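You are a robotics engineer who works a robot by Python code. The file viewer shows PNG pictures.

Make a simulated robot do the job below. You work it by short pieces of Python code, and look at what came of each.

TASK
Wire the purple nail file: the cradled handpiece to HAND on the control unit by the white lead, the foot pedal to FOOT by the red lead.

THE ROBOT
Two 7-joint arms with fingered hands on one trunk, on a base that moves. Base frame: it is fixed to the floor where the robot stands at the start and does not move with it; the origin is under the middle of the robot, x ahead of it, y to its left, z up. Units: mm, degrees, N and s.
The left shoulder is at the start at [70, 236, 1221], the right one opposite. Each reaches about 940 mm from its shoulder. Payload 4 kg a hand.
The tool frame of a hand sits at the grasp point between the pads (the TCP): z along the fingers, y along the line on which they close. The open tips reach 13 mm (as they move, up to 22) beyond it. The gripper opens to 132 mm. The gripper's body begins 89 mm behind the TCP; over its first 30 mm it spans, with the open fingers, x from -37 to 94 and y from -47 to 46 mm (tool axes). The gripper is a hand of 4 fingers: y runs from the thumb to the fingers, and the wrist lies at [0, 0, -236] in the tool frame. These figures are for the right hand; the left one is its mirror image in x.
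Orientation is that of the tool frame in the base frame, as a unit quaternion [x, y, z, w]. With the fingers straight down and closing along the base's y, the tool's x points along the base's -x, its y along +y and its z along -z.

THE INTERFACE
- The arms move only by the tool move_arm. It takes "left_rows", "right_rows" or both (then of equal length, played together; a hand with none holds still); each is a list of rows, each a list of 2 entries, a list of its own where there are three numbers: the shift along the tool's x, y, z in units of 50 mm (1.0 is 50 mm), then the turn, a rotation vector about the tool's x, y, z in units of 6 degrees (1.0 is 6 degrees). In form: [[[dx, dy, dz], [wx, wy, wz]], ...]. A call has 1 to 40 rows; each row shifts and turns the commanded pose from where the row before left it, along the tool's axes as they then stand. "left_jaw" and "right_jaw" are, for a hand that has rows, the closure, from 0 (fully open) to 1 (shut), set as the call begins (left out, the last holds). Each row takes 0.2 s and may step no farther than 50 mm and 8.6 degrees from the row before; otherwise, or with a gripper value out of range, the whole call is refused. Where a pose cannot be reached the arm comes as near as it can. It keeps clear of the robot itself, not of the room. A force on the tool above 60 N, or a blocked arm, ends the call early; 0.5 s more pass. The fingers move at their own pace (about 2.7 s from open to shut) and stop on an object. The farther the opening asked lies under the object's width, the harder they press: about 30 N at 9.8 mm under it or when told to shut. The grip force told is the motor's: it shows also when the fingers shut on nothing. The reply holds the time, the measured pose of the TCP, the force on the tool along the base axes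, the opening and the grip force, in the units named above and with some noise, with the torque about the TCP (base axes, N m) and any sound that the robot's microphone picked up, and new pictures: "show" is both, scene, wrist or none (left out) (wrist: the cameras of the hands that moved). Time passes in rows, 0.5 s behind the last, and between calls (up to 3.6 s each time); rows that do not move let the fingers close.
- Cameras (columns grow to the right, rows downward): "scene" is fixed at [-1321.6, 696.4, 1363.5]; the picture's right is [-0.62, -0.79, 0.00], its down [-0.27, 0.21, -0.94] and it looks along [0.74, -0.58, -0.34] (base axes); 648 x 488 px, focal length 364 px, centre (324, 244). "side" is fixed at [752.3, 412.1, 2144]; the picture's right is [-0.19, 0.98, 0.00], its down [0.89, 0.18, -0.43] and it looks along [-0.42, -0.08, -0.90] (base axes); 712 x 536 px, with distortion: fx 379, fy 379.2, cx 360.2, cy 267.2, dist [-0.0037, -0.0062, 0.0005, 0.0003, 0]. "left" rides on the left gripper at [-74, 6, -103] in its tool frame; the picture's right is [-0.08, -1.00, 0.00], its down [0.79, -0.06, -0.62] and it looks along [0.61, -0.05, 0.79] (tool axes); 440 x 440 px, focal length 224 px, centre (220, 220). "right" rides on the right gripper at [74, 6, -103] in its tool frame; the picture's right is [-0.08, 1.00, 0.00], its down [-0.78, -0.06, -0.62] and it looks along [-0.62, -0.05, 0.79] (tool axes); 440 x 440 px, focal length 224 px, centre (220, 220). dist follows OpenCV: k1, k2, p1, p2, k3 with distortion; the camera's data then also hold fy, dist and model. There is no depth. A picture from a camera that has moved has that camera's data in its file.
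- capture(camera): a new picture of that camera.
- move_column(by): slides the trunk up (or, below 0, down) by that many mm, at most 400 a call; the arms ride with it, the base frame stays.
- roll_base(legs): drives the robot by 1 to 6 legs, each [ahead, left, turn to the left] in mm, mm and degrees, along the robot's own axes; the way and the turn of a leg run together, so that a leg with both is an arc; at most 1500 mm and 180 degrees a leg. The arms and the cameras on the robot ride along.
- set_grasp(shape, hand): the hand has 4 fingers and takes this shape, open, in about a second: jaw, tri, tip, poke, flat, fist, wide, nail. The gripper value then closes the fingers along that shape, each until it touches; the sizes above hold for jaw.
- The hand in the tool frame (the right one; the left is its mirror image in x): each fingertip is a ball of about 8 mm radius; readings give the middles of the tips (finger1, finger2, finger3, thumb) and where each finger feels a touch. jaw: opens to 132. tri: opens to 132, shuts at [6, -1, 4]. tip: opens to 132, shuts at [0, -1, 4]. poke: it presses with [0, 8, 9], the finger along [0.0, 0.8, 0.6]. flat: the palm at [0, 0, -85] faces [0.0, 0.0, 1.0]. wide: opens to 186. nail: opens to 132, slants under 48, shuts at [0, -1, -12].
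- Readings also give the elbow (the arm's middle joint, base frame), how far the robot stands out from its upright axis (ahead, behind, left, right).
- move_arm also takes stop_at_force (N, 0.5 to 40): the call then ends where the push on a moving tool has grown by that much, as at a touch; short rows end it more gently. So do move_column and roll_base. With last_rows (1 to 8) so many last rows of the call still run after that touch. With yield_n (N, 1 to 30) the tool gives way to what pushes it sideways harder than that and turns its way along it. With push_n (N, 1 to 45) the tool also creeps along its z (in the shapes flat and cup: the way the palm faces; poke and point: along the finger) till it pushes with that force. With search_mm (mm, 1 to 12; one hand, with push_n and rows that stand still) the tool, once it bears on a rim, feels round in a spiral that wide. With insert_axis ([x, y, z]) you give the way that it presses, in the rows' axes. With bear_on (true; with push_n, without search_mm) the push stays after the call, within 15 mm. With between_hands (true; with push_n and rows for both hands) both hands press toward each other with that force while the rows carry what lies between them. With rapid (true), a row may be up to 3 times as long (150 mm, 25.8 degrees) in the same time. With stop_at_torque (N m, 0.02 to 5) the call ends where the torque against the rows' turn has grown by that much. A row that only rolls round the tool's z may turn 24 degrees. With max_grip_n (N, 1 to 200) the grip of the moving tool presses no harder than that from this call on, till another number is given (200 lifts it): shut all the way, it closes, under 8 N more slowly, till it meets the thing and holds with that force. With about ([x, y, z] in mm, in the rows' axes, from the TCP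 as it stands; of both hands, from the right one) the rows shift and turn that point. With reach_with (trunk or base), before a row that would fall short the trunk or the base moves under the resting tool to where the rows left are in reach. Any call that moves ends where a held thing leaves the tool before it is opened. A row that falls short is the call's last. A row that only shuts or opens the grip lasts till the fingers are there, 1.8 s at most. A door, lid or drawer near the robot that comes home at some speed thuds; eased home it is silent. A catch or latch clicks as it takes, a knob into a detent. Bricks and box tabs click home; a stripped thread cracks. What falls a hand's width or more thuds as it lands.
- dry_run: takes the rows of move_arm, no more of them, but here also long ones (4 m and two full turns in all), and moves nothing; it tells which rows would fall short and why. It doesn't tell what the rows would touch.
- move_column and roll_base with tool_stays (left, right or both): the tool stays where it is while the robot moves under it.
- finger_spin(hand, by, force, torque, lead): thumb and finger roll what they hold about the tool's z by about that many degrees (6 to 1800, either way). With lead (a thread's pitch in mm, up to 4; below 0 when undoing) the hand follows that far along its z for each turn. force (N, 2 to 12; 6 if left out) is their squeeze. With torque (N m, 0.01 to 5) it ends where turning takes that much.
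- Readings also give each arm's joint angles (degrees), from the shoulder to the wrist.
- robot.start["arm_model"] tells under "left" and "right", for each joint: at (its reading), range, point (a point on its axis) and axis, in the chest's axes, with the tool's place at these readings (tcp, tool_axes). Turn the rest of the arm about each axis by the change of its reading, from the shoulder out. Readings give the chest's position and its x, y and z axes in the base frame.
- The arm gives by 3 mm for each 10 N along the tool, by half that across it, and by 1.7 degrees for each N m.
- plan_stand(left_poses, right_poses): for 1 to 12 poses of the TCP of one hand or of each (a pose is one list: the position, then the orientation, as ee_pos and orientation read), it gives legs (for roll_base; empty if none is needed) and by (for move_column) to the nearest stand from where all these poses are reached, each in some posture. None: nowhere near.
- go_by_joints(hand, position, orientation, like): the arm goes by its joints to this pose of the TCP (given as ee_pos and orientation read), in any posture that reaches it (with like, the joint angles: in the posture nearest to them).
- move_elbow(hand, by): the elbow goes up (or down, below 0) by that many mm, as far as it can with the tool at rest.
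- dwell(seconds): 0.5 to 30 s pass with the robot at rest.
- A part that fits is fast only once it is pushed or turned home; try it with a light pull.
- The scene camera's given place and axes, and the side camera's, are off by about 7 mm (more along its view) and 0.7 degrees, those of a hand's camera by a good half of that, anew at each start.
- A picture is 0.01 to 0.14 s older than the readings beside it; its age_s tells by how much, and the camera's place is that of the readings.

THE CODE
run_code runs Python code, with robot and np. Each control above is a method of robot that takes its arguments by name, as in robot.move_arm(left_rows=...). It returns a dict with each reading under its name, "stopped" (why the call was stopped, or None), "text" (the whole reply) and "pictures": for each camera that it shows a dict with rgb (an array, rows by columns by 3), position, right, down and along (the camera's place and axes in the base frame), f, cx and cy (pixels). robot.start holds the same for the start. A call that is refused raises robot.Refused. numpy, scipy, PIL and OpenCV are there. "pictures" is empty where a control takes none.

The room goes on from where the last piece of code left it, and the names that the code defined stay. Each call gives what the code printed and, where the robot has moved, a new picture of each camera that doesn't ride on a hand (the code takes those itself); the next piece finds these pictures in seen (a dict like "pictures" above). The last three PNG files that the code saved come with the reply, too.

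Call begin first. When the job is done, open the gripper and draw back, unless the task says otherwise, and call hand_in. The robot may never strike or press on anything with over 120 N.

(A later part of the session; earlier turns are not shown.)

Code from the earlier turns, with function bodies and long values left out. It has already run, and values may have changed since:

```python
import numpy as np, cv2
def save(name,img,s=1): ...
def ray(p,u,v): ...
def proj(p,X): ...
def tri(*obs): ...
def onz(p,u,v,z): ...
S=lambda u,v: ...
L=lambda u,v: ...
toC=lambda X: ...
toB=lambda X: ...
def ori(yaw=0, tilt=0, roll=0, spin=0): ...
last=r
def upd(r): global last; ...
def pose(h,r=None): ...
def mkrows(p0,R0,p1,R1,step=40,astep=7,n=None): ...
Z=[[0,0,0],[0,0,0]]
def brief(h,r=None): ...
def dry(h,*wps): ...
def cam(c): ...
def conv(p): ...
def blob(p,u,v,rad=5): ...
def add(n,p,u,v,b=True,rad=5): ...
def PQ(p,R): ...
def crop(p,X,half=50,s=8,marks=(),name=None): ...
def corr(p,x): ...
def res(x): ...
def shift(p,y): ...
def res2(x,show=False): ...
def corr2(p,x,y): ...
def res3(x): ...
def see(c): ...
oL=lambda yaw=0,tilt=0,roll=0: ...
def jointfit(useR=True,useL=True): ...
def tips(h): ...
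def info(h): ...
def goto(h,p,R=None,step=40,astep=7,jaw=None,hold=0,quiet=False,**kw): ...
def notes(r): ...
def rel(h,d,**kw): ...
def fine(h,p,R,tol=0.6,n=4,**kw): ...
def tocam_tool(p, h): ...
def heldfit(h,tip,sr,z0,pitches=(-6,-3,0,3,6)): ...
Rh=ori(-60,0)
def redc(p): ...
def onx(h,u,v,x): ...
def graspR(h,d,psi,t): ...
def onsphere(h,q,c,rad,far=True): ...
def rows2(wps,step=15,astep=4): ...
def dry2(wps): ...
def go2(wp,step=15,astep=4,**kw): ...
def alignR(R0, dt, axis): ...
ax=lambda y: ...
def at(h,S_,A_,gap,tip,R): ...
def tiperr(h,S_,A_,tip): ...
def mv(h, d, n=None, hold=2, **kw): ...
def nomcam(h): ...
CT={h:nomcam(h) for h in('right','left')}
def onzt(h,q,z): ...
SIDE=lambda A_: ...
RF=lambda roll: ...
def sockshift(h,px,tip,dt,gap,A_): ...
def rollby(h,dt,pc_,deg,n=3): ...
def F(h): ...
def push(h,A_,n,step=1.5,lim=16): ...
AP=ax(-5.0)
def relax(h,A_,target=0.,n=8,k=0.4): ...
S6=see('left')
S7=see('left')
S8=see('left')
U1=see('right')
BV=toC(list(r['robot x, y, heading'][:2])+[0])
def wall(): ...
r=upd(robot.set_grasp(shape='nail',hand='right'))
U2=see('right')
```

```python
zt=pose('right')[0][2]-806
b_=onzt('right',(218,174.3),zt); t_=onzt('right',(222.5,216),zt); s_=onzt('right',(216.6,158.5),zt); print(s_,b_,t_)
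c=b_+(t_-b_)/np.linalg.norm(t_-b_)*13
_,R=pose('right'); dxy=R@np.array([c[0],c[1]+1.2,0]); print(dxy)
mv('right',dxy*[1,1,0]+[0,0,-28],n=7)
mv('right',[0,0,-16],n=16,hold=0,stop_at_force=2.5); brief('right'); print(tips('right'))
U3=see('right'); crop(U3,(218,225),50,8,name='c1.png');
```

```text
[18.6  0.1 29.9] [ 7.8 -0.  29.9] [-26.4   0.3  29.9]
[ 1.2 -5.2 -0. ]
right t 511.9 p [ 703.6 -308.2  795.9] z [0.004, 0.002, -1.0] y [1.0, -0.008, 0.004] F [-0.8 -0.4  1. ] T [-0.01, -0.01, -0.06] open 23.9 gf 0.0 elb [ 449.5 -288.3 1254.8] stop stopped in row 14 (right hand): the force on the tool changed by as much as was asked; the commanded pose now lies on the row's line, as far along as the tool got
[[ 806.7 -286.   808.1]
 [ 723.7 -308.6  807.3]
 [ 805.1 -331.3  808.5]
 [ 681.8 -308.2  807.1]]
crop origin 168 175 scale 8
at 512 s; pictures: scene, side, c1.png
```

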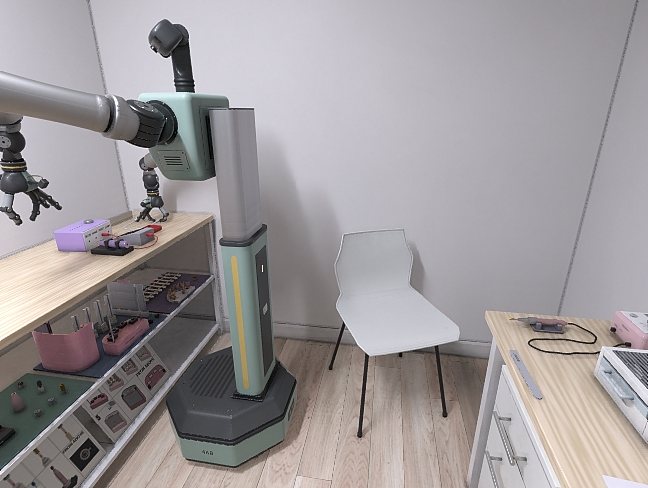

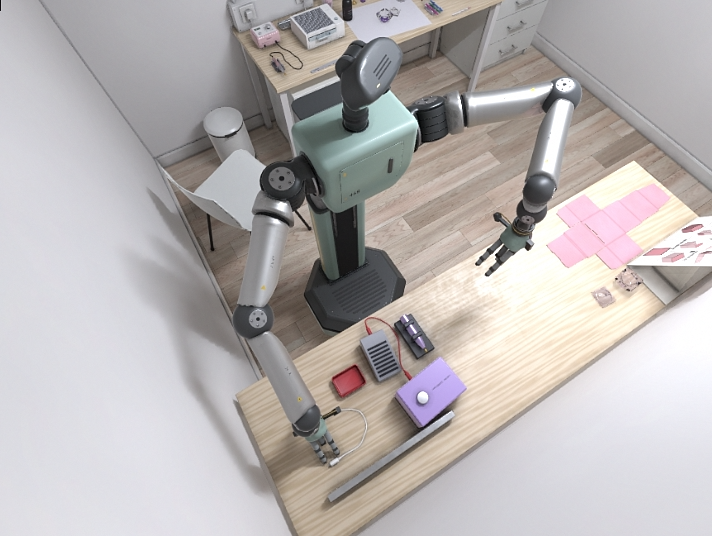

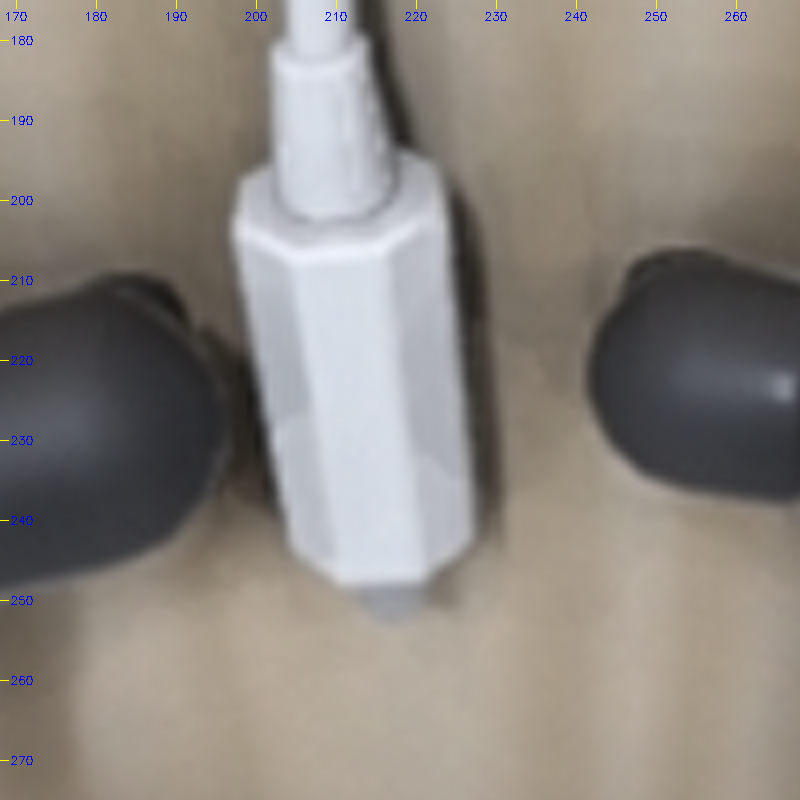

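```python
mv('right',[0,0,2],n=1); mv('right',[-2,3,0],n=2)
mv('right',[0,0,-5],n=6,hold=0,stop_at_force=2.5); brief('right')
r=upd(robot.move_arm(right_rows=[Z]*3,push_n=3)); notes(r)
r=upd(robot.move_arm(right_rows=[Z]*6,right_jaw=1.0,max_grip_n=5,push_n=3)); brief('right'); notes(r); info('right')
mv('right',[0,0,32],n=4); brief('right'); info('right')
r=upd(robot.move_arm(right_rows=[Z]*6,right_jaw=1.0,max_grip_n=20)); brief('right'); notes(r); info('right')
U4=see('right'); crop(U4,(218,225),50,8,name='c1.png');
```

```text
right t 515.0 p [ 702.3 -306.9  796.7] z [0.004, 0.002, -1.0] y [1.0, -0.008, 0.004] F [-0.1 -0.1  0.6] T [-0.01, 0.05, -0.04] open 24.0 gf 0.0 elb [ 449.1 -290.2 1255.7] stop stopped in row 5 (right hand): the force on the tool changed by as much as was asked; the commanded pose now lies on the row's line, as far along as the tool got
right t 517.6 p [ 703.7 -305.9  797.6] z [0.017, 0.001, -1.0] y [1.0, -0.01, 0.017] F [1.3 0.3 3.2] T [0.01, -0.44, 0.0] open 9.4 gf 5.1 elb [ 445.5 -295.  1252.3] stop None
  tips [[22.4, 96.4, -6.8], [0.2, 10.7, -10.7], [-22.6, 96.9, -7.6], [0.0, -15.8, -12.9]] touch [[22.7, 96.5, -0.5], [0.4, 5.7, -11.5], [-23.5, 97.1, -1.0], [-1.0, -8.3, -12.5]] []
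right t 519.1 p [ 701.  -306.2  827.6] z [0.003, -0.003, -1.0] y [1.0, -0.01, 0.003] F [ 0.5 -0.   0. ] T [-0.03, 0.03, 0.01] open 8.9 gf 5.1 elb [ 442.  -305.3 1268.9] stop None
  tips [[22.8, 92.1, -2.9], [0.2, 10.7, -10.7], [-23.1, 91.0, -3.1], [0.0, -15.8, -12.9]] touch [None, [0.0, 4.3, -10.5], None, [-0.2, -8.3, -13.4]] []
right t 520.4 p [ 700.9 -306.2  827.4] z [0.003, -0.003, -1.0] y [1.0, -0.01, 0.003] F [-0.1  0.2  0.3] T [-0.04, -0.0, 0.02] open 6.6 gf 20.2 elb [ 443.1 -305.5 1271.8] stop None
  tips [[23.0, 83.8, 1.6], [0.2, 9.3, -11.2], [-22.9, 78.7, 3.0], [-0.1, -13.6, -13.4]] touch [None, [-0.5, 4.7, -11.3], None, [0.0, -8.0, -12.8]] []
crop origin 168 175 scale 8
at 520 s; pictures: scene, side, c1.png
```

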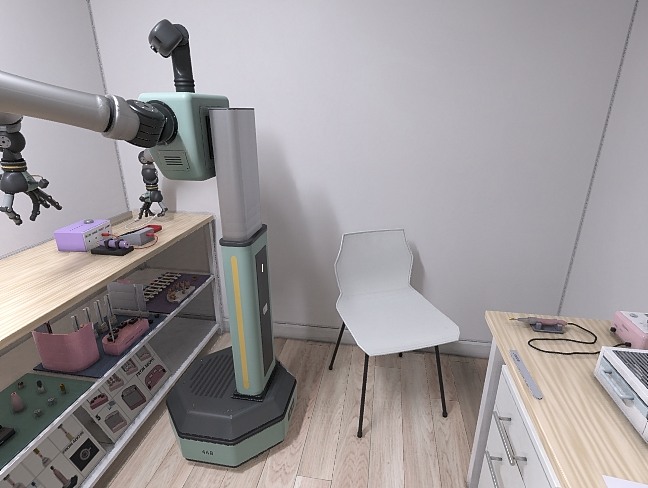

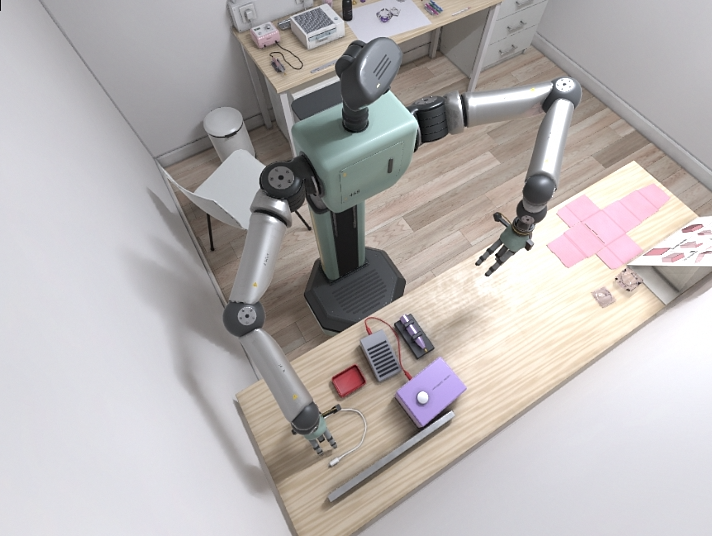

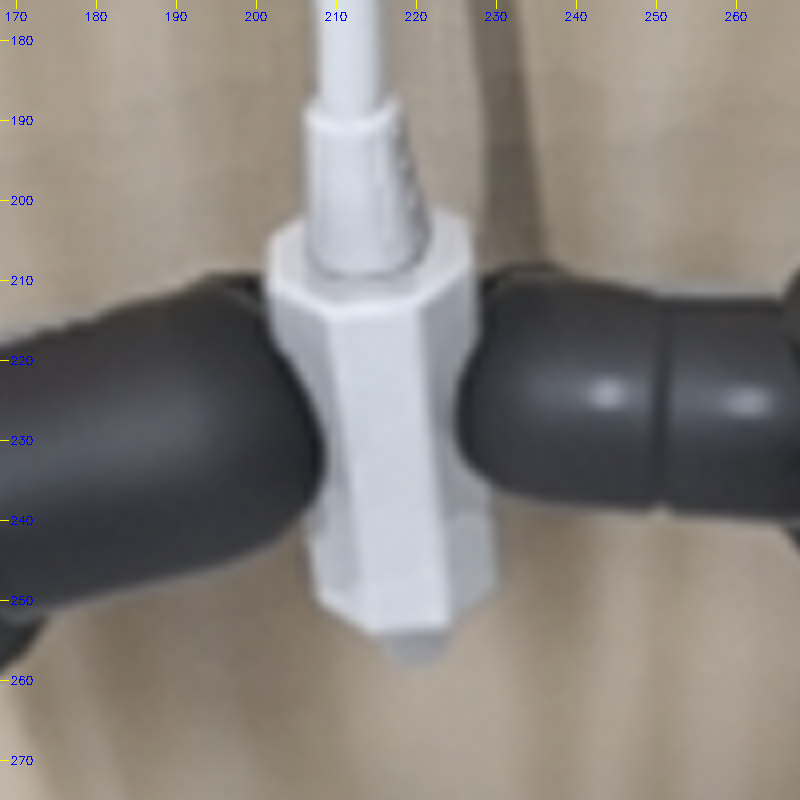

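```python
goto('right',[750,-240,1040],ori(-85,0),step=15,hold=1); wall()
r=upd(robot.move_column(by=130)); notes(r); brief('right'); print(r['trunk travel left (down, up)'])
goto('left',[660,730,1200],oL(0,5))
goto('right',[680,-170,1250],ori(-70,0),step=10,astep=3); wall()
goto('right',[630,-80,1255],Rh,step=10,astep=3); wall()
goto('right',[630,260,1255],Rh,step=12); info('right')
dry('left',([600,590,1100],oL(60,-20)),([550,420,990],oL(120,-60)),([610,390,950],oL(105,-60)),([530,350,950],oL(140,-60)))
```

```text
right t 524.7 p [ 750.2 -240.4 1040.7] z [-0.003, 0.001, -1.0] y [0.996, 0.085, -0.003] F [-0.2  0.2 -0.2] T [0.0, -0.01, -0.01] open 6.6 gf 20.1 elb [ 464.3 -277.1 1393.5] stop None
  right extent v -355
right t 526.9 p [ 751.  -239.7 1171.1] z [-0.003, 0.001, -1.0] y [0.996, 0.085, -0.003] F [ 0.2 -0.2 -0.1] T [-0.01, 0.02, -0.01] open 6.6 gf 20.2 elb [ 462.8 -274.6 1525.1] stop None
[-938.0, 2.0]
left t 528.7 p [ 659.   730.4 1201.6] z [0.088, -0.004, -0.996] y [-0.003, -1.0, 0.004] F [0.  0.  0.7] T [-0.02, 0.03, -0.02] open 30.0 gf 0.1 elb [ 342.2  715.  1529.3] stop None
right t 532.3 p [ 680.1 -172.6 1250.7] z [0.003, 0.007, -1.0] y [0.939, 0.343, 0.005] F [-0.3  0.4 -0.1] T [0.02, 0.01, 0.01] open 6.6 gf 19.8 elb [ 413.9 -295.5 1601.6] stop None
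  right extent v -378
right t 535.3 p [ 630.   -79.8 1255.3] z [-0.001, -0.006, -1.0] y [0.868, 0.496, -0.003] F [-0.2  0.6  0. ] T [-0.01, -0.01, -0.04] open 6.6 gf 20.1 elb [ 420.6 -275.9 1621.4] stop None
  right extent v -354
right t 541.7 p [ 627.5  261.6 1254.1] z [0.004, -0.002, -1.0] y [0.864, 0.504, 0.003] F [-0.3  1.   0.4] T [-0.03, -0.04, -0.01] open 6.6 gf 20.3 elb [ 496.3   -5.1 1620. ] stop None
  tips [[23.0, 80.1, 3.2], [0.2, 9.3, -11.2], [-23.7, 77.3, 3.9], [-0.1, -13.6, -13.4]] touch [None, [-0.2, 4.8, -12.0], None, [-0.1, -7.7, -13.4]] []
every row is in reach
left fingertips at the last pose, as now bent (base frame): [[151.0, 719.0, 974.0], [157.0, 640.0, 946.0], [128.0, 719.0, 935.0], [158.0, 593.0, 946.0]]
at 542 s; pictures: scene, side
```

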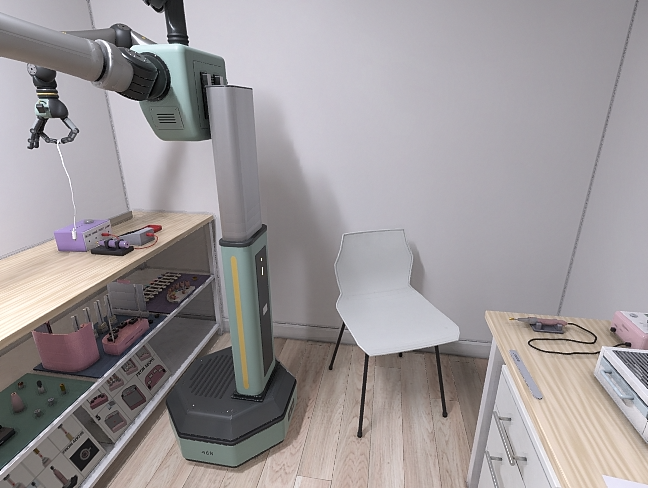

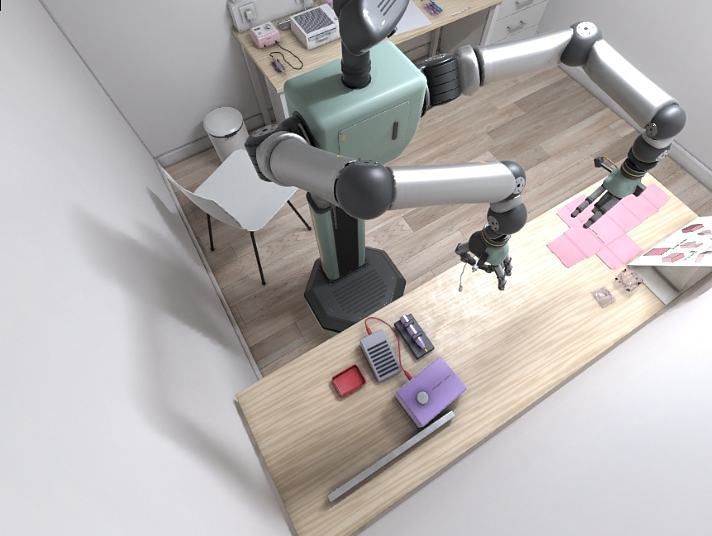

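```python
goto('left',[600,590,1100],oL(60,-20))
goto('left',[550,410,985],oL(120,-60),jaw=0.6,hold=3)
r=upd(robot.dwell(seconds=10)); H0=see('left')
goto('left',[620,385,950],oL(100,-60),hold=3,step=20); H1=see('left')
goto('left',[530,350,950],oL(140,-60),hold=3,step=20); H2=see('left')
X_=[597,316,945]
save('c1.png',np.hstack([crop(H0,X_,36,6),crop(H1,X_,36,6),crop(H2,X_,36,6)]))
```

```text
left t 546.8 p [ 601.1  591.4 1099.9] z [-0.173, -0.294, -0.94] y [0.867, -0.499, -0.004] F [ 0.2  1.  -0.4] T [-0.01, -0.0, 0.01] open 30.0 gf 0.0 elb [ 374.4  706.5 1482.1] stop None
left t 549.7 p [547.8 412.1 983. ] z [0.432, -0.752, -0.498] y [0.868, 0.497, 0.001] F [ 0.2  1.4 -0.3] T [0.01, 0.02, 0.0] open 52.4 gf 0.0 elb [ 284.6  735.6 1387.6] stop None
left t 561.6 p [621.3 382.3 952.4] z [0.148, -0.854, -0.499] y [0.985, 0.174, -0.004] F [0.1 0.3 0.3] T [-0.01, -0.0, 0.0] open 52.4 gf 0.1 elb [ 376.7  682.  1350.1] stop None
left t 563.5 p [528.  349.7 950.7] z [0.669, -0.557, -0.492] y [0.64, 0.768, 0.002] F [-0.4  0.2  0. ] T [0.01, -0.01, 0.0] open 52.5 gf 0.1 elb [ 289.7  707.5 1315.6] stop None
crop origin 187 77 scale 6
crop origin 231 95 scale 6
crop origin 158 71 scale 6
at 564 s; pictures: scene, side, c1.png
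```

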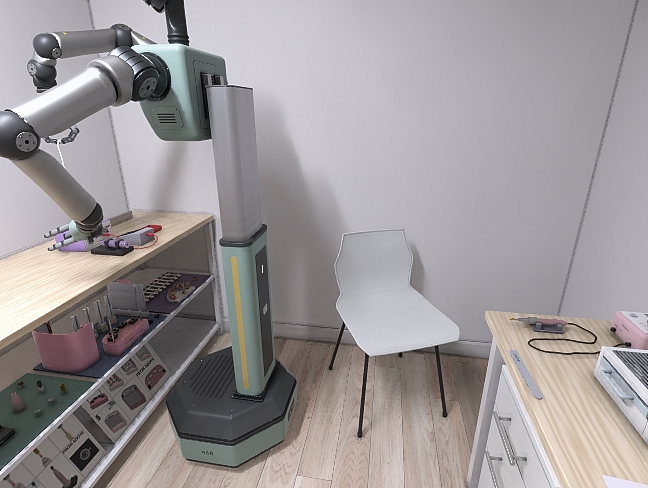

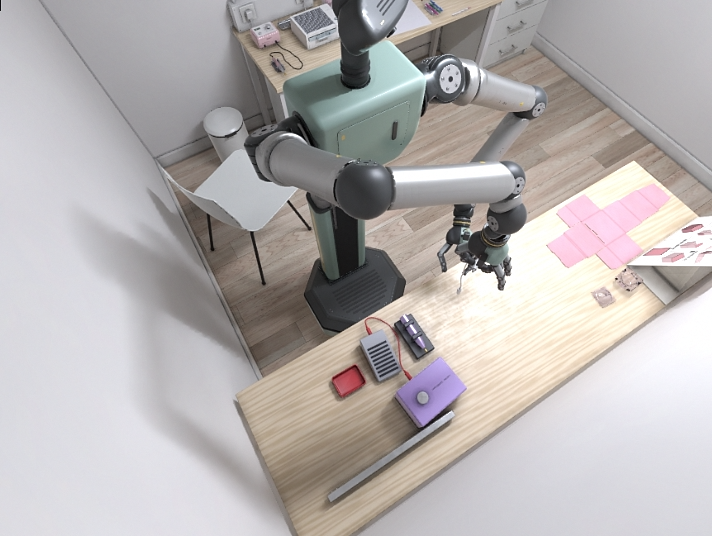

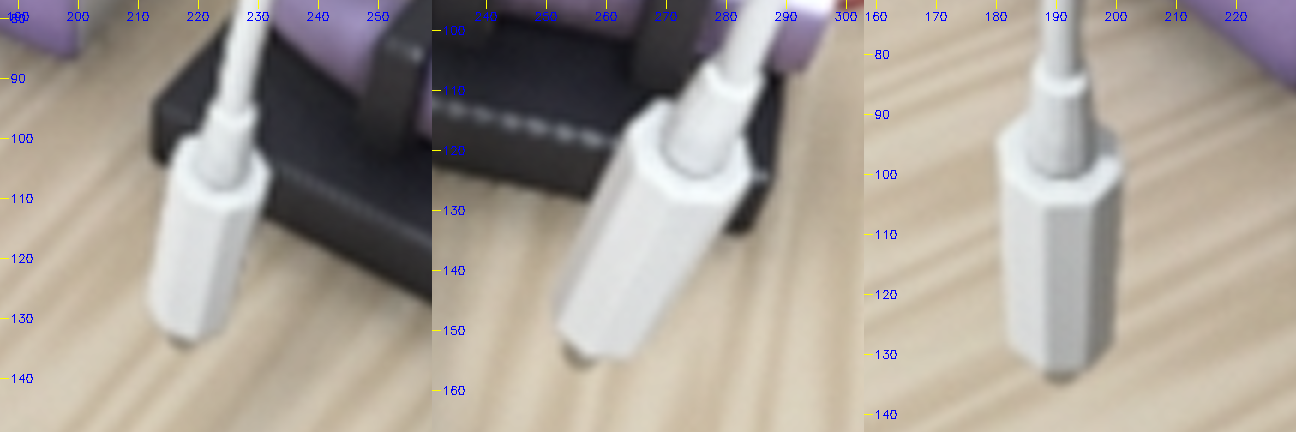

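```python
OBk=[(H0,223.7,105.3),(H1,274,120.3),(H2,190.7,96.5)]; OTp=[(H0,217.7,132.6),(H1,256.2,153.3),(H2,190.6,131.8)]; OSr=[(H0,226.3,95),(H1,281.3,108.5),(H2,190.7,83.3)]
bk,e0=tri(*OBk); tp,e2=tri(*OTp); sr,e1=tri(*OSr); print(bk,e0,tp,e2,sr,e1,np.linalg.norm(tp-bk),np.linalg.norm(tp-sr))
d=(tp-sr)/np.linalg.norm(tp-sr); print(np.round(d,3).tolist()); pin=bk+d*11
RL=graspR('left',d,-72,20); PL=pin-RL@np.array([0,-1,3.5])
goto('left',PL-RL[:,2]*70,RL,jaw=0.72,step=20)
goto('left',PL-RL[:,2]*25,RL,step=15,hold=4); print(last['left_joint angles'])
H3=see('left')
crop(H3,(220,190),50,8,marks=[tp,sr,bk,pin],name='c1.png');
```

```text
[595.8 319.4 957. ] [0.5, 1.0, 0.8] [599.6 319.  922.7] [0.5, 1.0, 1.0] [594.3 319.7 967.2] [0.4, 0.6, 0.8] 34.51341311175623 44.80537591819711
[0.118, -0.016, -0.993]
left t 565.7 p [576.2 386.8 964.8] z [0.322, -0.9, -0.293] y [0.947, 0.305, 0.103] F [-0.1 -0.3  0. ] T [0.01, -0.01, 0.02] open 37.2 gf 0.2 elb [ 332.1  696.9 1332.6] stop None
left t 567.2 p [587.7 345.6 954.5] z [0.326, -0.9, -0.29] y [0.945, 0.307, 0.11] F [-0.5 -0.5  0.6] T [0.01, -0.01, 0.01] open 37.2 gf 0.0 elb [ 350.1  685.7 1310.9] stop None
[49.2, 58.0, -114.3, 85.9, 25.1, 35.7, 137.2]
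crop origin 170 140 scale 8
at 567 s; pictures: scene, side, c1.png
```

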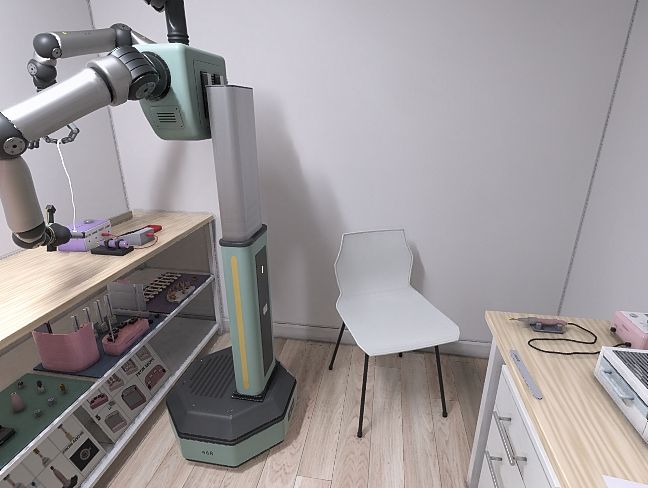

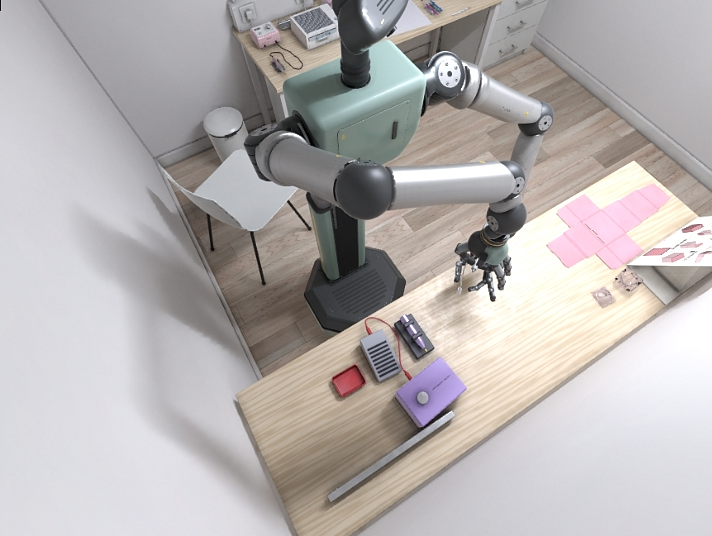

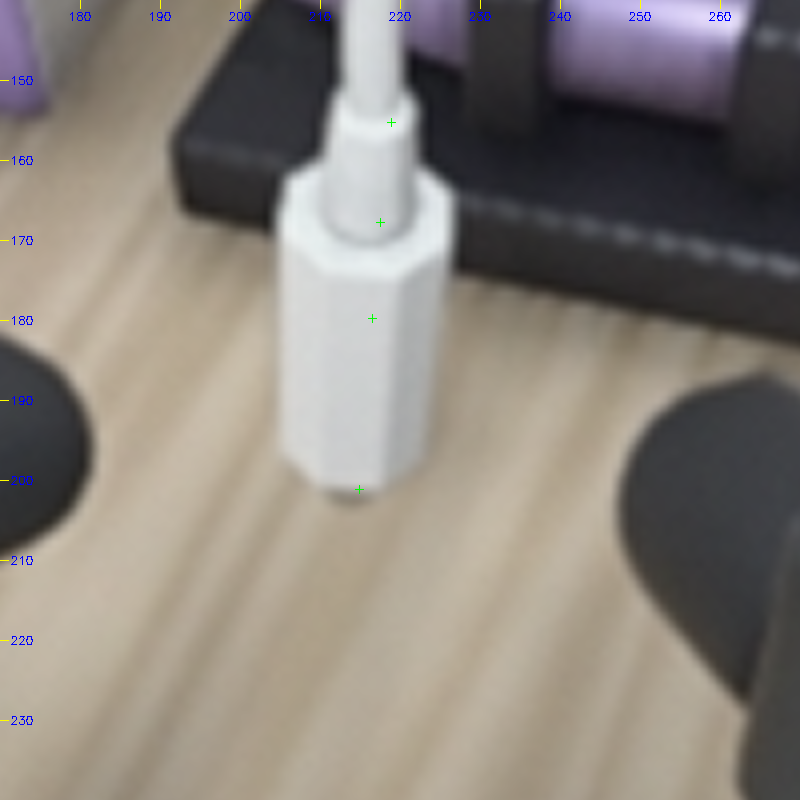

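```python
def intool(h,px,Xw,p):
    dist=np.linalg.norm(Xw-p['position']); o,dd=ray(CT[h],*px); return o+dd*dist
_,R=pose('left'); bt=intool('left',(215.7,166),bk,H3); dt=R.T@d; pt=bt+dt*11; print(bt,pt,np.round(dt,3).tolist())
goal=np.array([0,0.3,3.6])  # pinch centre as the camera sees it
print(proj(CT['left'],goal))
mv('left',R@(pt-goal),n=6,hold=4); brief('left')
H4=see('left'); crop(H4,(215,205),50,8,marks=[proj(CT['left'],goal),proj(CT['left'],goal-dt*11),proj(CT['left'],goal+dt*24)],name='c1.png');
```

```text
[-9.7  0.5 26.7] [ 0.6  0.5 30.5] [0.94, -0.003, 0.341]
[214.5 199.6]
left t 570.0 p [596.6 320.9 946.9] z [0.323, -0.901, -0.289] y [0.946, 0.304, 0.11] F [-0.2 -1.1  0.4] T [0.02, -0.03, -0.02] open 37.2 gf 0.0 elb [ 358.9  671.5 1303.4] stop None
crop origin 165 155 scale 8
at 570 s; pictures: scene, side, c1.png
```

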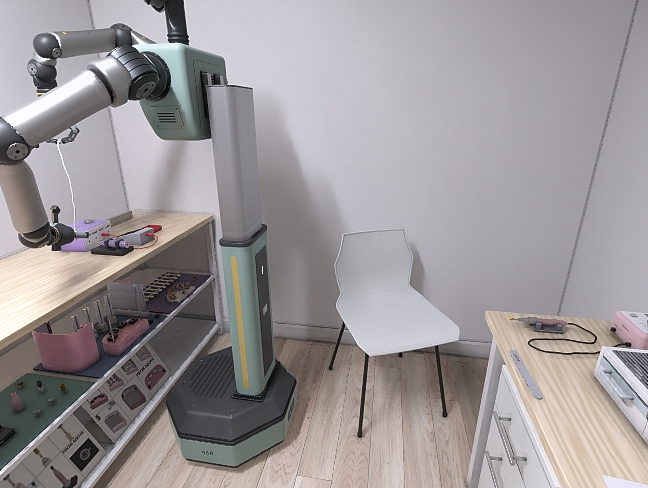

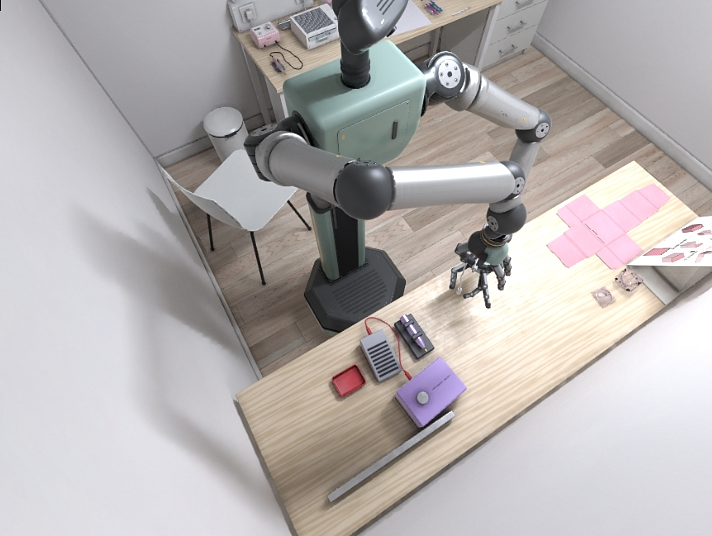

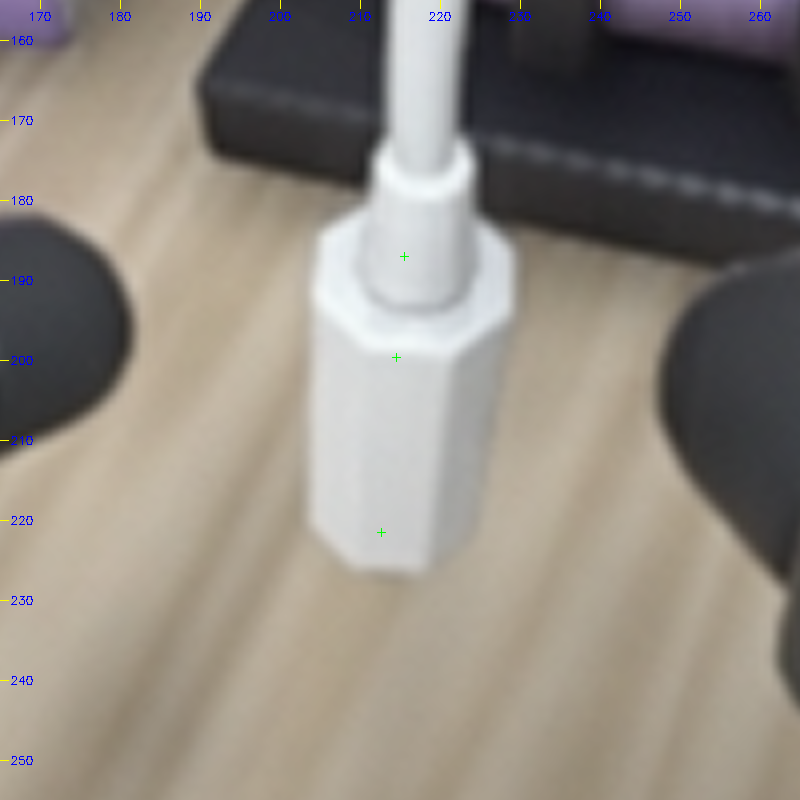

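```python
_,R=pose('left'); mv('left',R@np.array([0.3,-.6,-.7]),n=1)
r=upd(robot.move_arm(left_rows=[Z]*6,left_jaw=1.0,max_grip_n=20)); brief('left'); notes(r)
r=upd(robot.dwell(seconds=1.5)); info('left')
H6=see('left'); crop(H6,(215,205),40,10,name='c1.png')
WP=[(([610,350,1010],oL(100,-35)),([610,130,1150],ori(-75,0))),
    (([630,320,1130],oL(80,0)),([590,70,1060],ori(-100,-35))),
    (([640,220,1230],oL(65,15)),([600,110,980],ori(-115,-70))),
    (([640,200,1262],oL(60,20)),([610,150,950],ori(-120,-80)))]
dry2(WP)
```

```text
left t 573.3 p [596.2 320.7 946.2] z [0.323, -0.901, -0.289] y [0.946, 0.304, 0.11] F [-1.1  1.  -0.1] T [-0.03, -0.04, 0.0] open 10.2 gf 20.4 elb [ 358.   670.3 1300.7] stop None
  tips [[-23.0, 81.0, 1.9], [-0.3, 8.8, 4.7], [22.3, 84.1, 1.1], [0.3, -14.8, 3.1]] touch [None, [0.1, 4.1, 3.7], None, [0.4, -8.6, 3.4]] []
crop origin 175 165 scale 10
every row is in reach
left fingertips at the last pose, as now bent (base frame): [[422.0, 577.0, 1251.0], [347.0, 583.0, 1256.0], [416.0, 620.0, 1267.0], [324.0, 578.0, 1258.0]]
right fingertips at the last pose, as now bent (base frame): [[424.0, 545.0, 972.0], [360.0, 513.0, 952.0], [423.0, 538.0, 926.0], [337.0, 506.0, 952.0]]
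at 575 s; pictures: scene, side, c1.png
```

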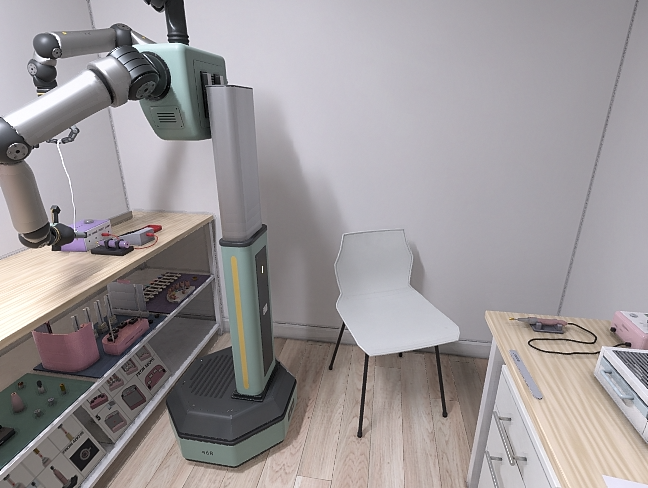

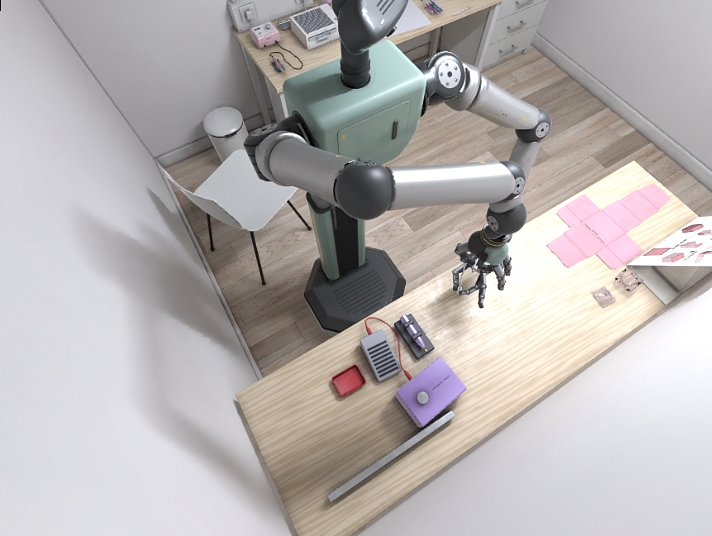

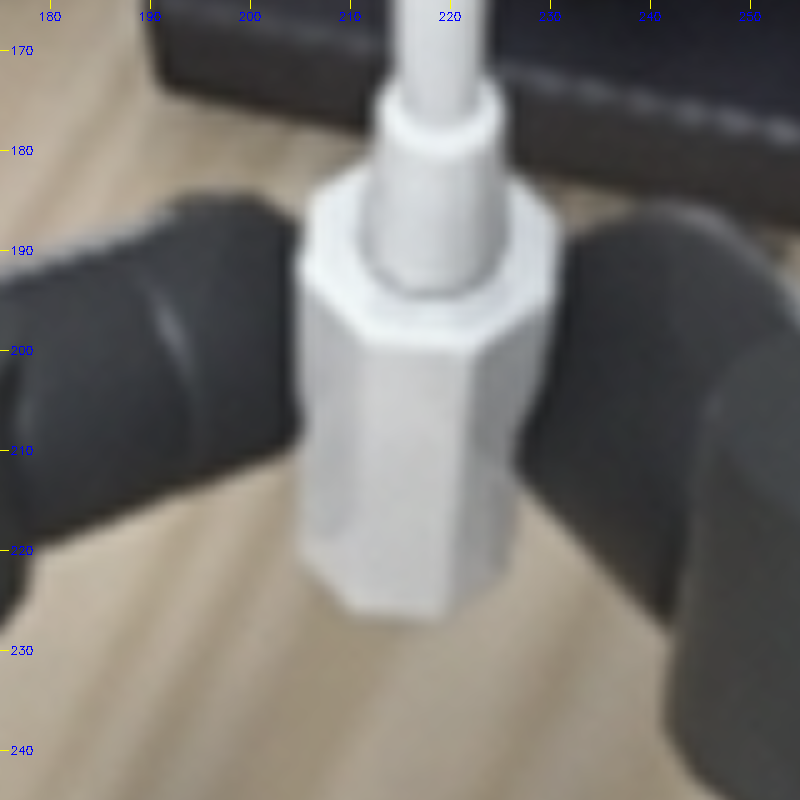

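```python
for w in WP:
    r=go2(w); wall()
    if r['stopped'] or 'out of reach' in r['text']: break
info('left');info('right'); print(last['right_joint angles'],last['left_joint angles'])
r=upd(robot.dwell(seconds=1))
save('c1.png',see('right')['rgb'],2); crop(cam('scene'),(100,180),80,5,name='c2.png');
```

```text
left t 577.9 p [ 609.7  349.8 1009.4] z [0.099, -0.562, -0.821] y [0.985, 0.173, 0.001] F [ 0.3  0.1 -0.8] T [0.0, 0.0, 0.0] open 10.2 gf 19.9 elb [ 401.9  683.7 1429.3] stop None
right t 577.9 p [ 607.5  128.9 1148.9] z [-0.001, 0.006, -1.0] y [0.966, 0.26, 0.0] F [ 0.1  0.3 -0.1] T [-0.04, -0.04, 0.0] open 6.7 gf 19.6 elb [ 518.8 -125.7 1568.6] stop None
  right extent v -192
left t 581.2 p [ 629.2  320.4 1129. ] z [-0.003, 0.001, -1.0] y [0.986, -0.167, -0.003] F [ 0.4  0.  -0.8] T [-0.0, 0.01, 0.01] open 10.2 gf 20.0 elb [ 497.5  554.  1550.5] stop None
right t 581.2 p [ 592.4   69.2 1061. ] z [0.097, 0.561, -0.822] y [0.985, -0.171, -0.001] F [ 0.3  0.1 -0.3] T [0.0, 0.0, -0.02] open 6.7 gf 20.8 elb [ 427.1 -324.3 1447.6] stop None
  right extent v -402
left t 584.5 p [ 642.3  218.9 1231.5] z [0.11, 0.232, -0.966] y [0.904, -0.428, 0.0] F [-0.4  0.3 -1. ] T [0.03, 0.03, 0.01] open 10.2 gf 20.2 elb [ 489.4  390.5 1647.4] stop None
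right t 584.5 p [597.3 110.4 979.7] z [0.398, 0.852, -0.339] y [0.906, -0.422, 0.002] F [ 0.3 -0.4 -0.1] T [0.01, 0.02, -0.01] open 6.7 gf 20.1 elb [ 377.6 -316.  1306.7] stop None
  right extent v -399
left t 585.9 p [ 639.1  200.5 1262.6] z [0.168, 0.299, -0.939] y [0.868, -0.496, -0.003] F [0.1 0.3 0. ] T [0.01, -0.01, -0.02] open 10.2 gf 19.9 elb [ 471.9  355.3 1665.6] stop None
right t 585.9 p [612.  148.7 951.4] z [0.494, 0.852, -0.173] y [0.865, -0.502, -0.006] F [-0.2 -0.1  0.4] T [0.0, -0.03, 0.02] open 6.7 gf 20.3 elb [ 375.1 -264.4 1240.2] stop None
  right extent v -348
  tips [[-22.8, 78.3, 3.6], [-0.3, 8.8, 4.7], [23.1, 85.3, 1.0], [0.3, -14.8, 3.1]] touch [None, [-0.4, 4.1, 3.8], None, [0.7, -8.8, 2.9]] []
  tips [[23.5, 79.5, 2.7], [0.2, 9.3, -11.2], [-23.7, 77.3, 3.9], [-0.1, -13.6, -13.4]] touch [None, [0.1, 5.4, -11.8], None, [0.3, -7.3, -12.6]] []
[41.9, 40.0, -110.9, 85.4, 36.4, 15.3, 144.1] [129.8, -3.6, -120.3, 97.2, -73.9, 27.5, 151.1]
crop origin 20 100 scale 5
at 587 s; pictures: scene, side, c1.png, c2.png
```

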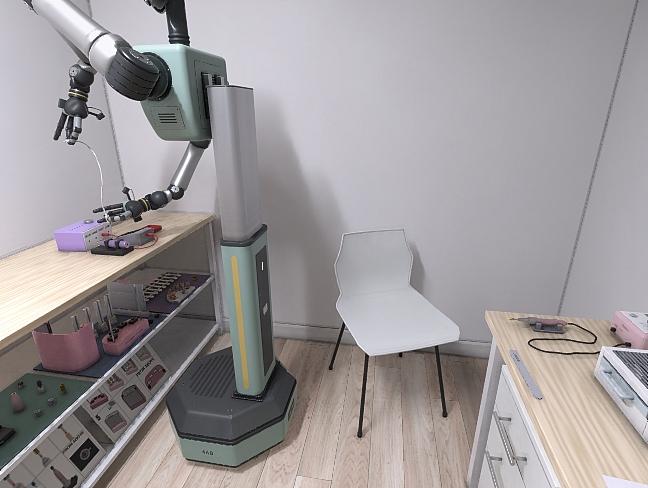

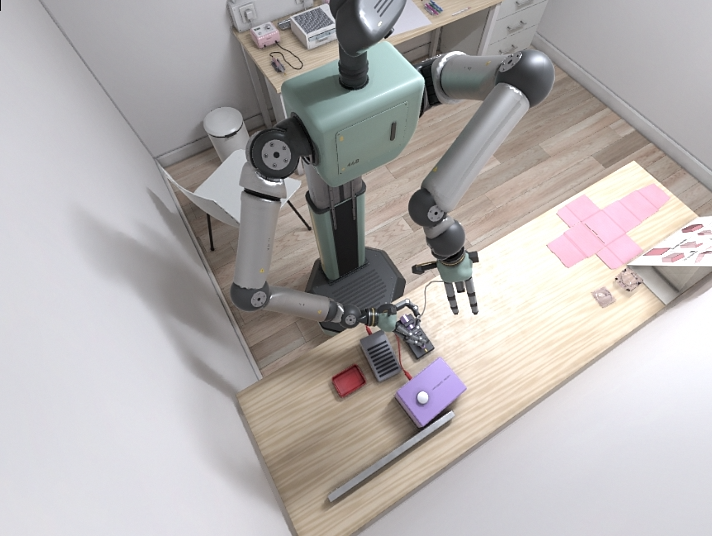

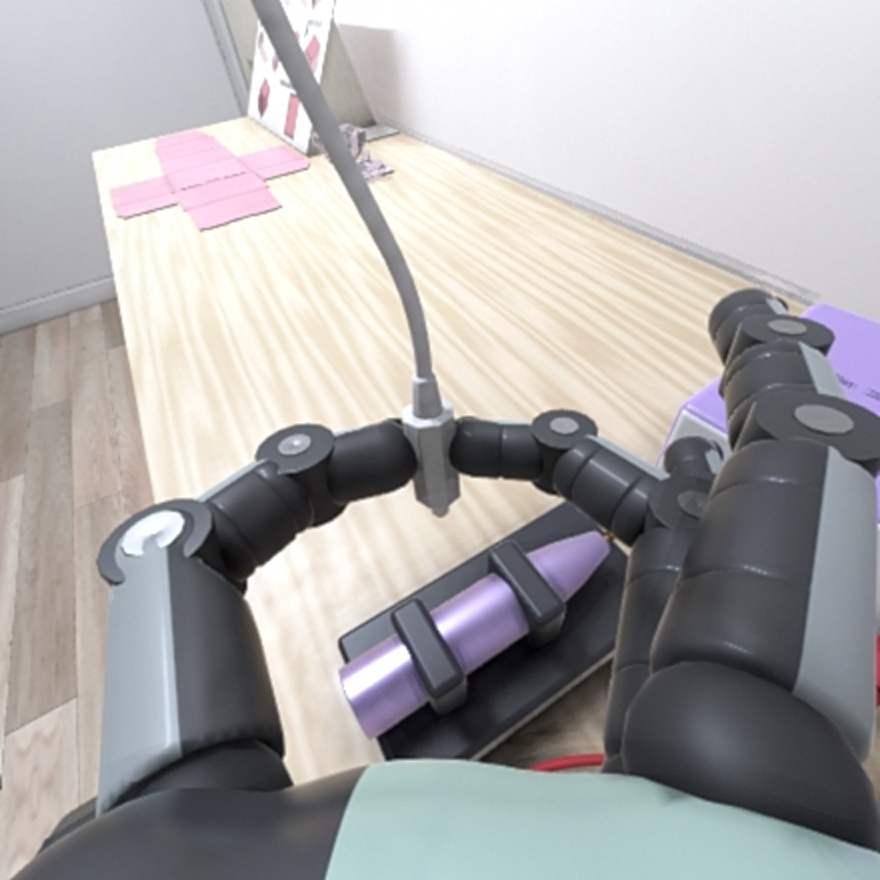

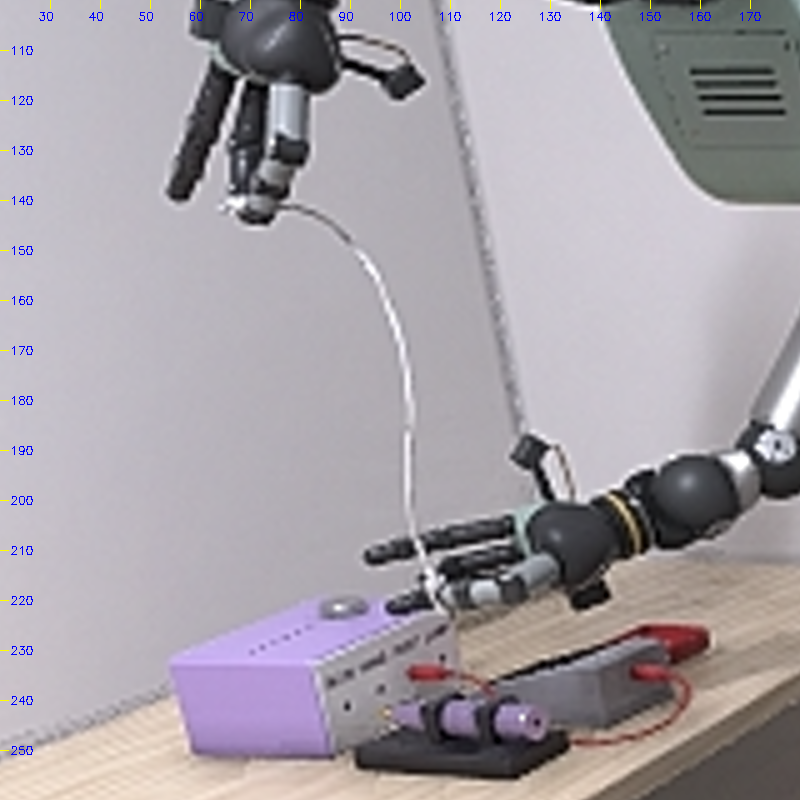

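```python
r=upd(robot.move_arm(right_rows=[Z]*6,right_jaw=0.6)); notes(r)
_,R=pose('right'); mv('right',-R[:,2]*70+[0,0,15],n=8)
r=upd(robot.set_grasp(shape='tip',hand='right'))
goto('right',[570,75,985],ori(-120,-60),jaw=0.6,step=15,hold=3); wall()
r=upd(robot.dwell(seconds=12)); H0=see('right')
goto('right',[630,70,960],ori(-100,-60),hold=3,step=20); H1=see('right'); wall()
goto('right',[540,105,960],ori(-137,-60),hold=3,step=20); H2=see('right'); print(last['right_joint angles'])
X_=[597,143,940]
save('c1.png',np.hstack([crop(H0,X_,36,6),crop(H1,X_,36,6),crop(H2,X_,36,6)])); save('c2.png',np.hstack([H0['rgb'],H1['rgb'],H2['rgb']]))
```

```text
right t 595.0 p [570.2  74.5 986.4] z [0.435, 0.748, -0.501] y [0.866, -0.5, 0.005] F [-0.  -0.5  0.6] T [0.04, 0.02, -0.04] open 59.5 gf 5.6 elb [ 357.  -349.4 1341.9] stop None
  right extent v -430
right t 608.9 p [631.3  69.6 960.6] z [0.15, 0.855, -0.497] y [0.985, -0.175, -0.002] F [-0.1  1.1 -0.2] T [-0.02, 0.03, -0.01] open 53.0 gf 0.1 elb [ 416.3 -306.6 1340.3] stop None
  right extent v -388
right t 610.7 p [539.5 105.1 960.5] z [0.632, 0.591, -0.501] y [0.683, -0.73, 0.0] F [-0.1  0.1  0.1] T [-0.01, -0.0, -0.04] open 53.0 gf 0.1 elb [ 339.5 -321.  1272.2] stop None
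[41.1, 51.5, -114.3, 115.1, 35.9, -22.6, 133.7]
crop origin 171 122 scale 6
crop origin 123 110 scale 6
crop origin 196 101 scale 6
at 611 s; pictures: scene, side, c1.png, c2.png
```

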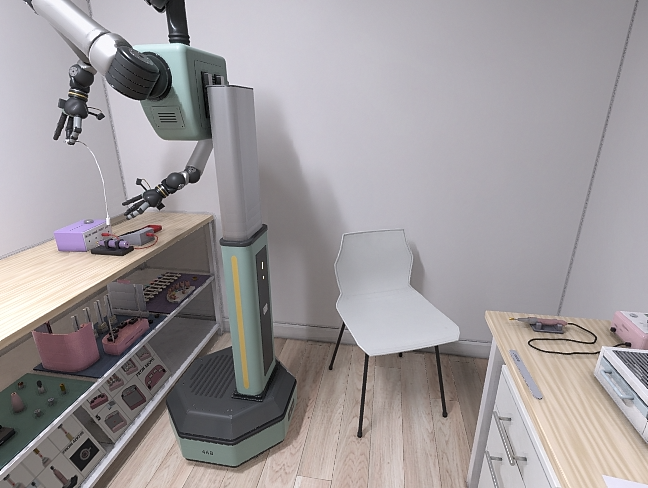

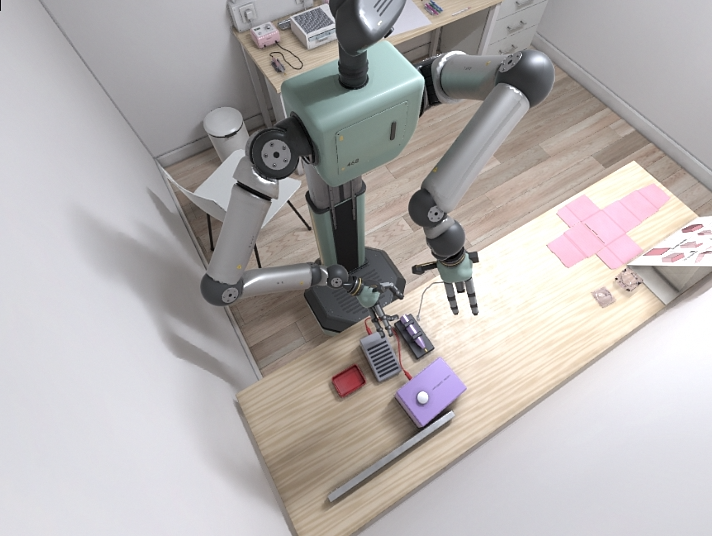

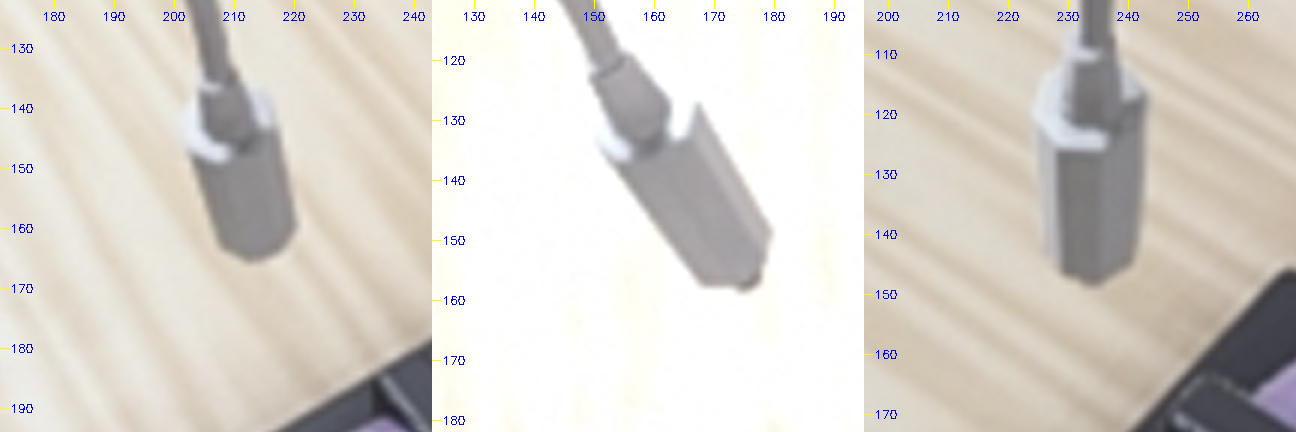

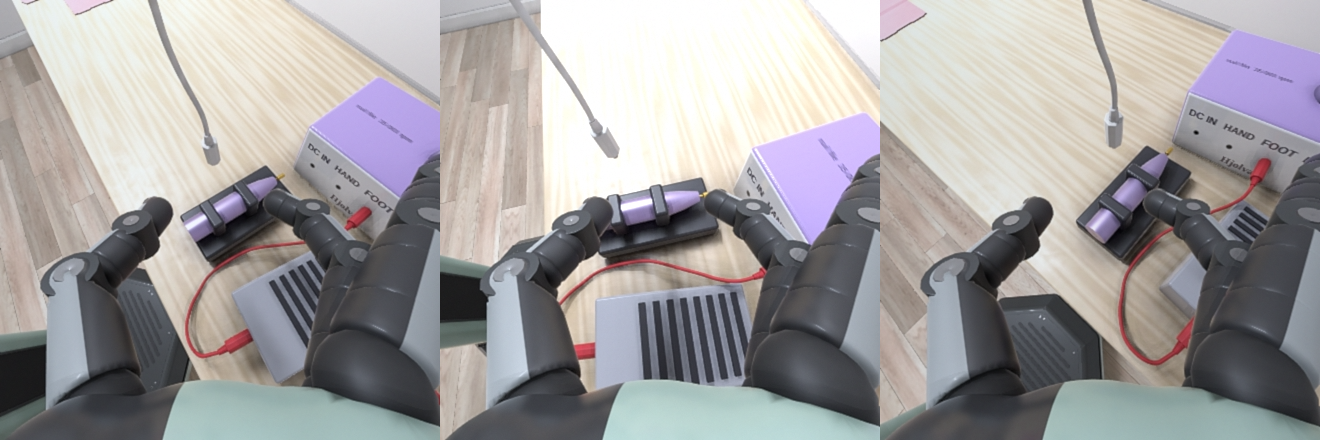

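```python
OBk=[(H0,209.2,141.8),(H1,158.8,130.3),(H2,233.7,118.3)]; OTp=[(H0,213.4,162.5),(H1,174.7,156),(H2,233.7,145.5)]; OSr=[(H0,207,134.5),(H1,152.3,120.7),(H2,234.3,108.3)]
bk,e0=tri(*OBk); tp,e2=tri(*OTp); sr,e1=tri(*OSr); print(bk,e0,tp,e2,sr,e1,np.linalg.norm(tp-bk),np.linalg.norm(tp-sr))
d=(tp-sr)/np.linalg.norm(tp-sr); print(np.round(d,3).tolist()); pin=bk+d*6.5
RR=graspR('right',d,70,35); PR=pin-RR@np.array([0,-1,3.5])
goto('right',PR-RR[:,2]*70,RR,jaw=0.72,step=20); wall()
goto('right',PR-RR[:,2]*25,RR,step=15,hold=4); print(last['right_joint angles'])
H3=see('right')
crop(H3,(220,190),50,8,marks=[tp,sr,bk,pin],name='c1.png');
```

```text
[601.7 145.3 954.4] [1.1, 0.7, 0.5] [604.5 148.5 920.3] [0.9, 0.7, 0.2] [600.4 143.9 964.8] [1.1, 0.5, 0.6] 34.28962752265663 44.886606534029006
[0.09, 0.104, -0.991]
right t 612.9 p [581.2  86.1 980.6] z [0.322, 0.825, -0.465] y [0.94, -0.339, 0.051] F [-0.6 -0.4 -0.4] T [0.01, 0.03, 0.01] open 36.8 gf 0.1 elb [ 375.3 -338.4 1337.2] stop None
  right extent v -419
right t 614.4 p [592.3 121.2 962.4] z [0.33, 0.822, -0.464] y [0.937, -0.347, 0.051] F [-0.4  0.1 -0.5] T [0.01, 0.0, 0.01] open 37.2 gf 0.0 elb [ 395.6 -311.  1313.9] stop None
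[57.4, 49.3, -116.0, 100.7, 12.6, 5.9, 139.6]
crop origin 170 140 scale 8
at 614 s; pictures: scene, side, c1.png
```

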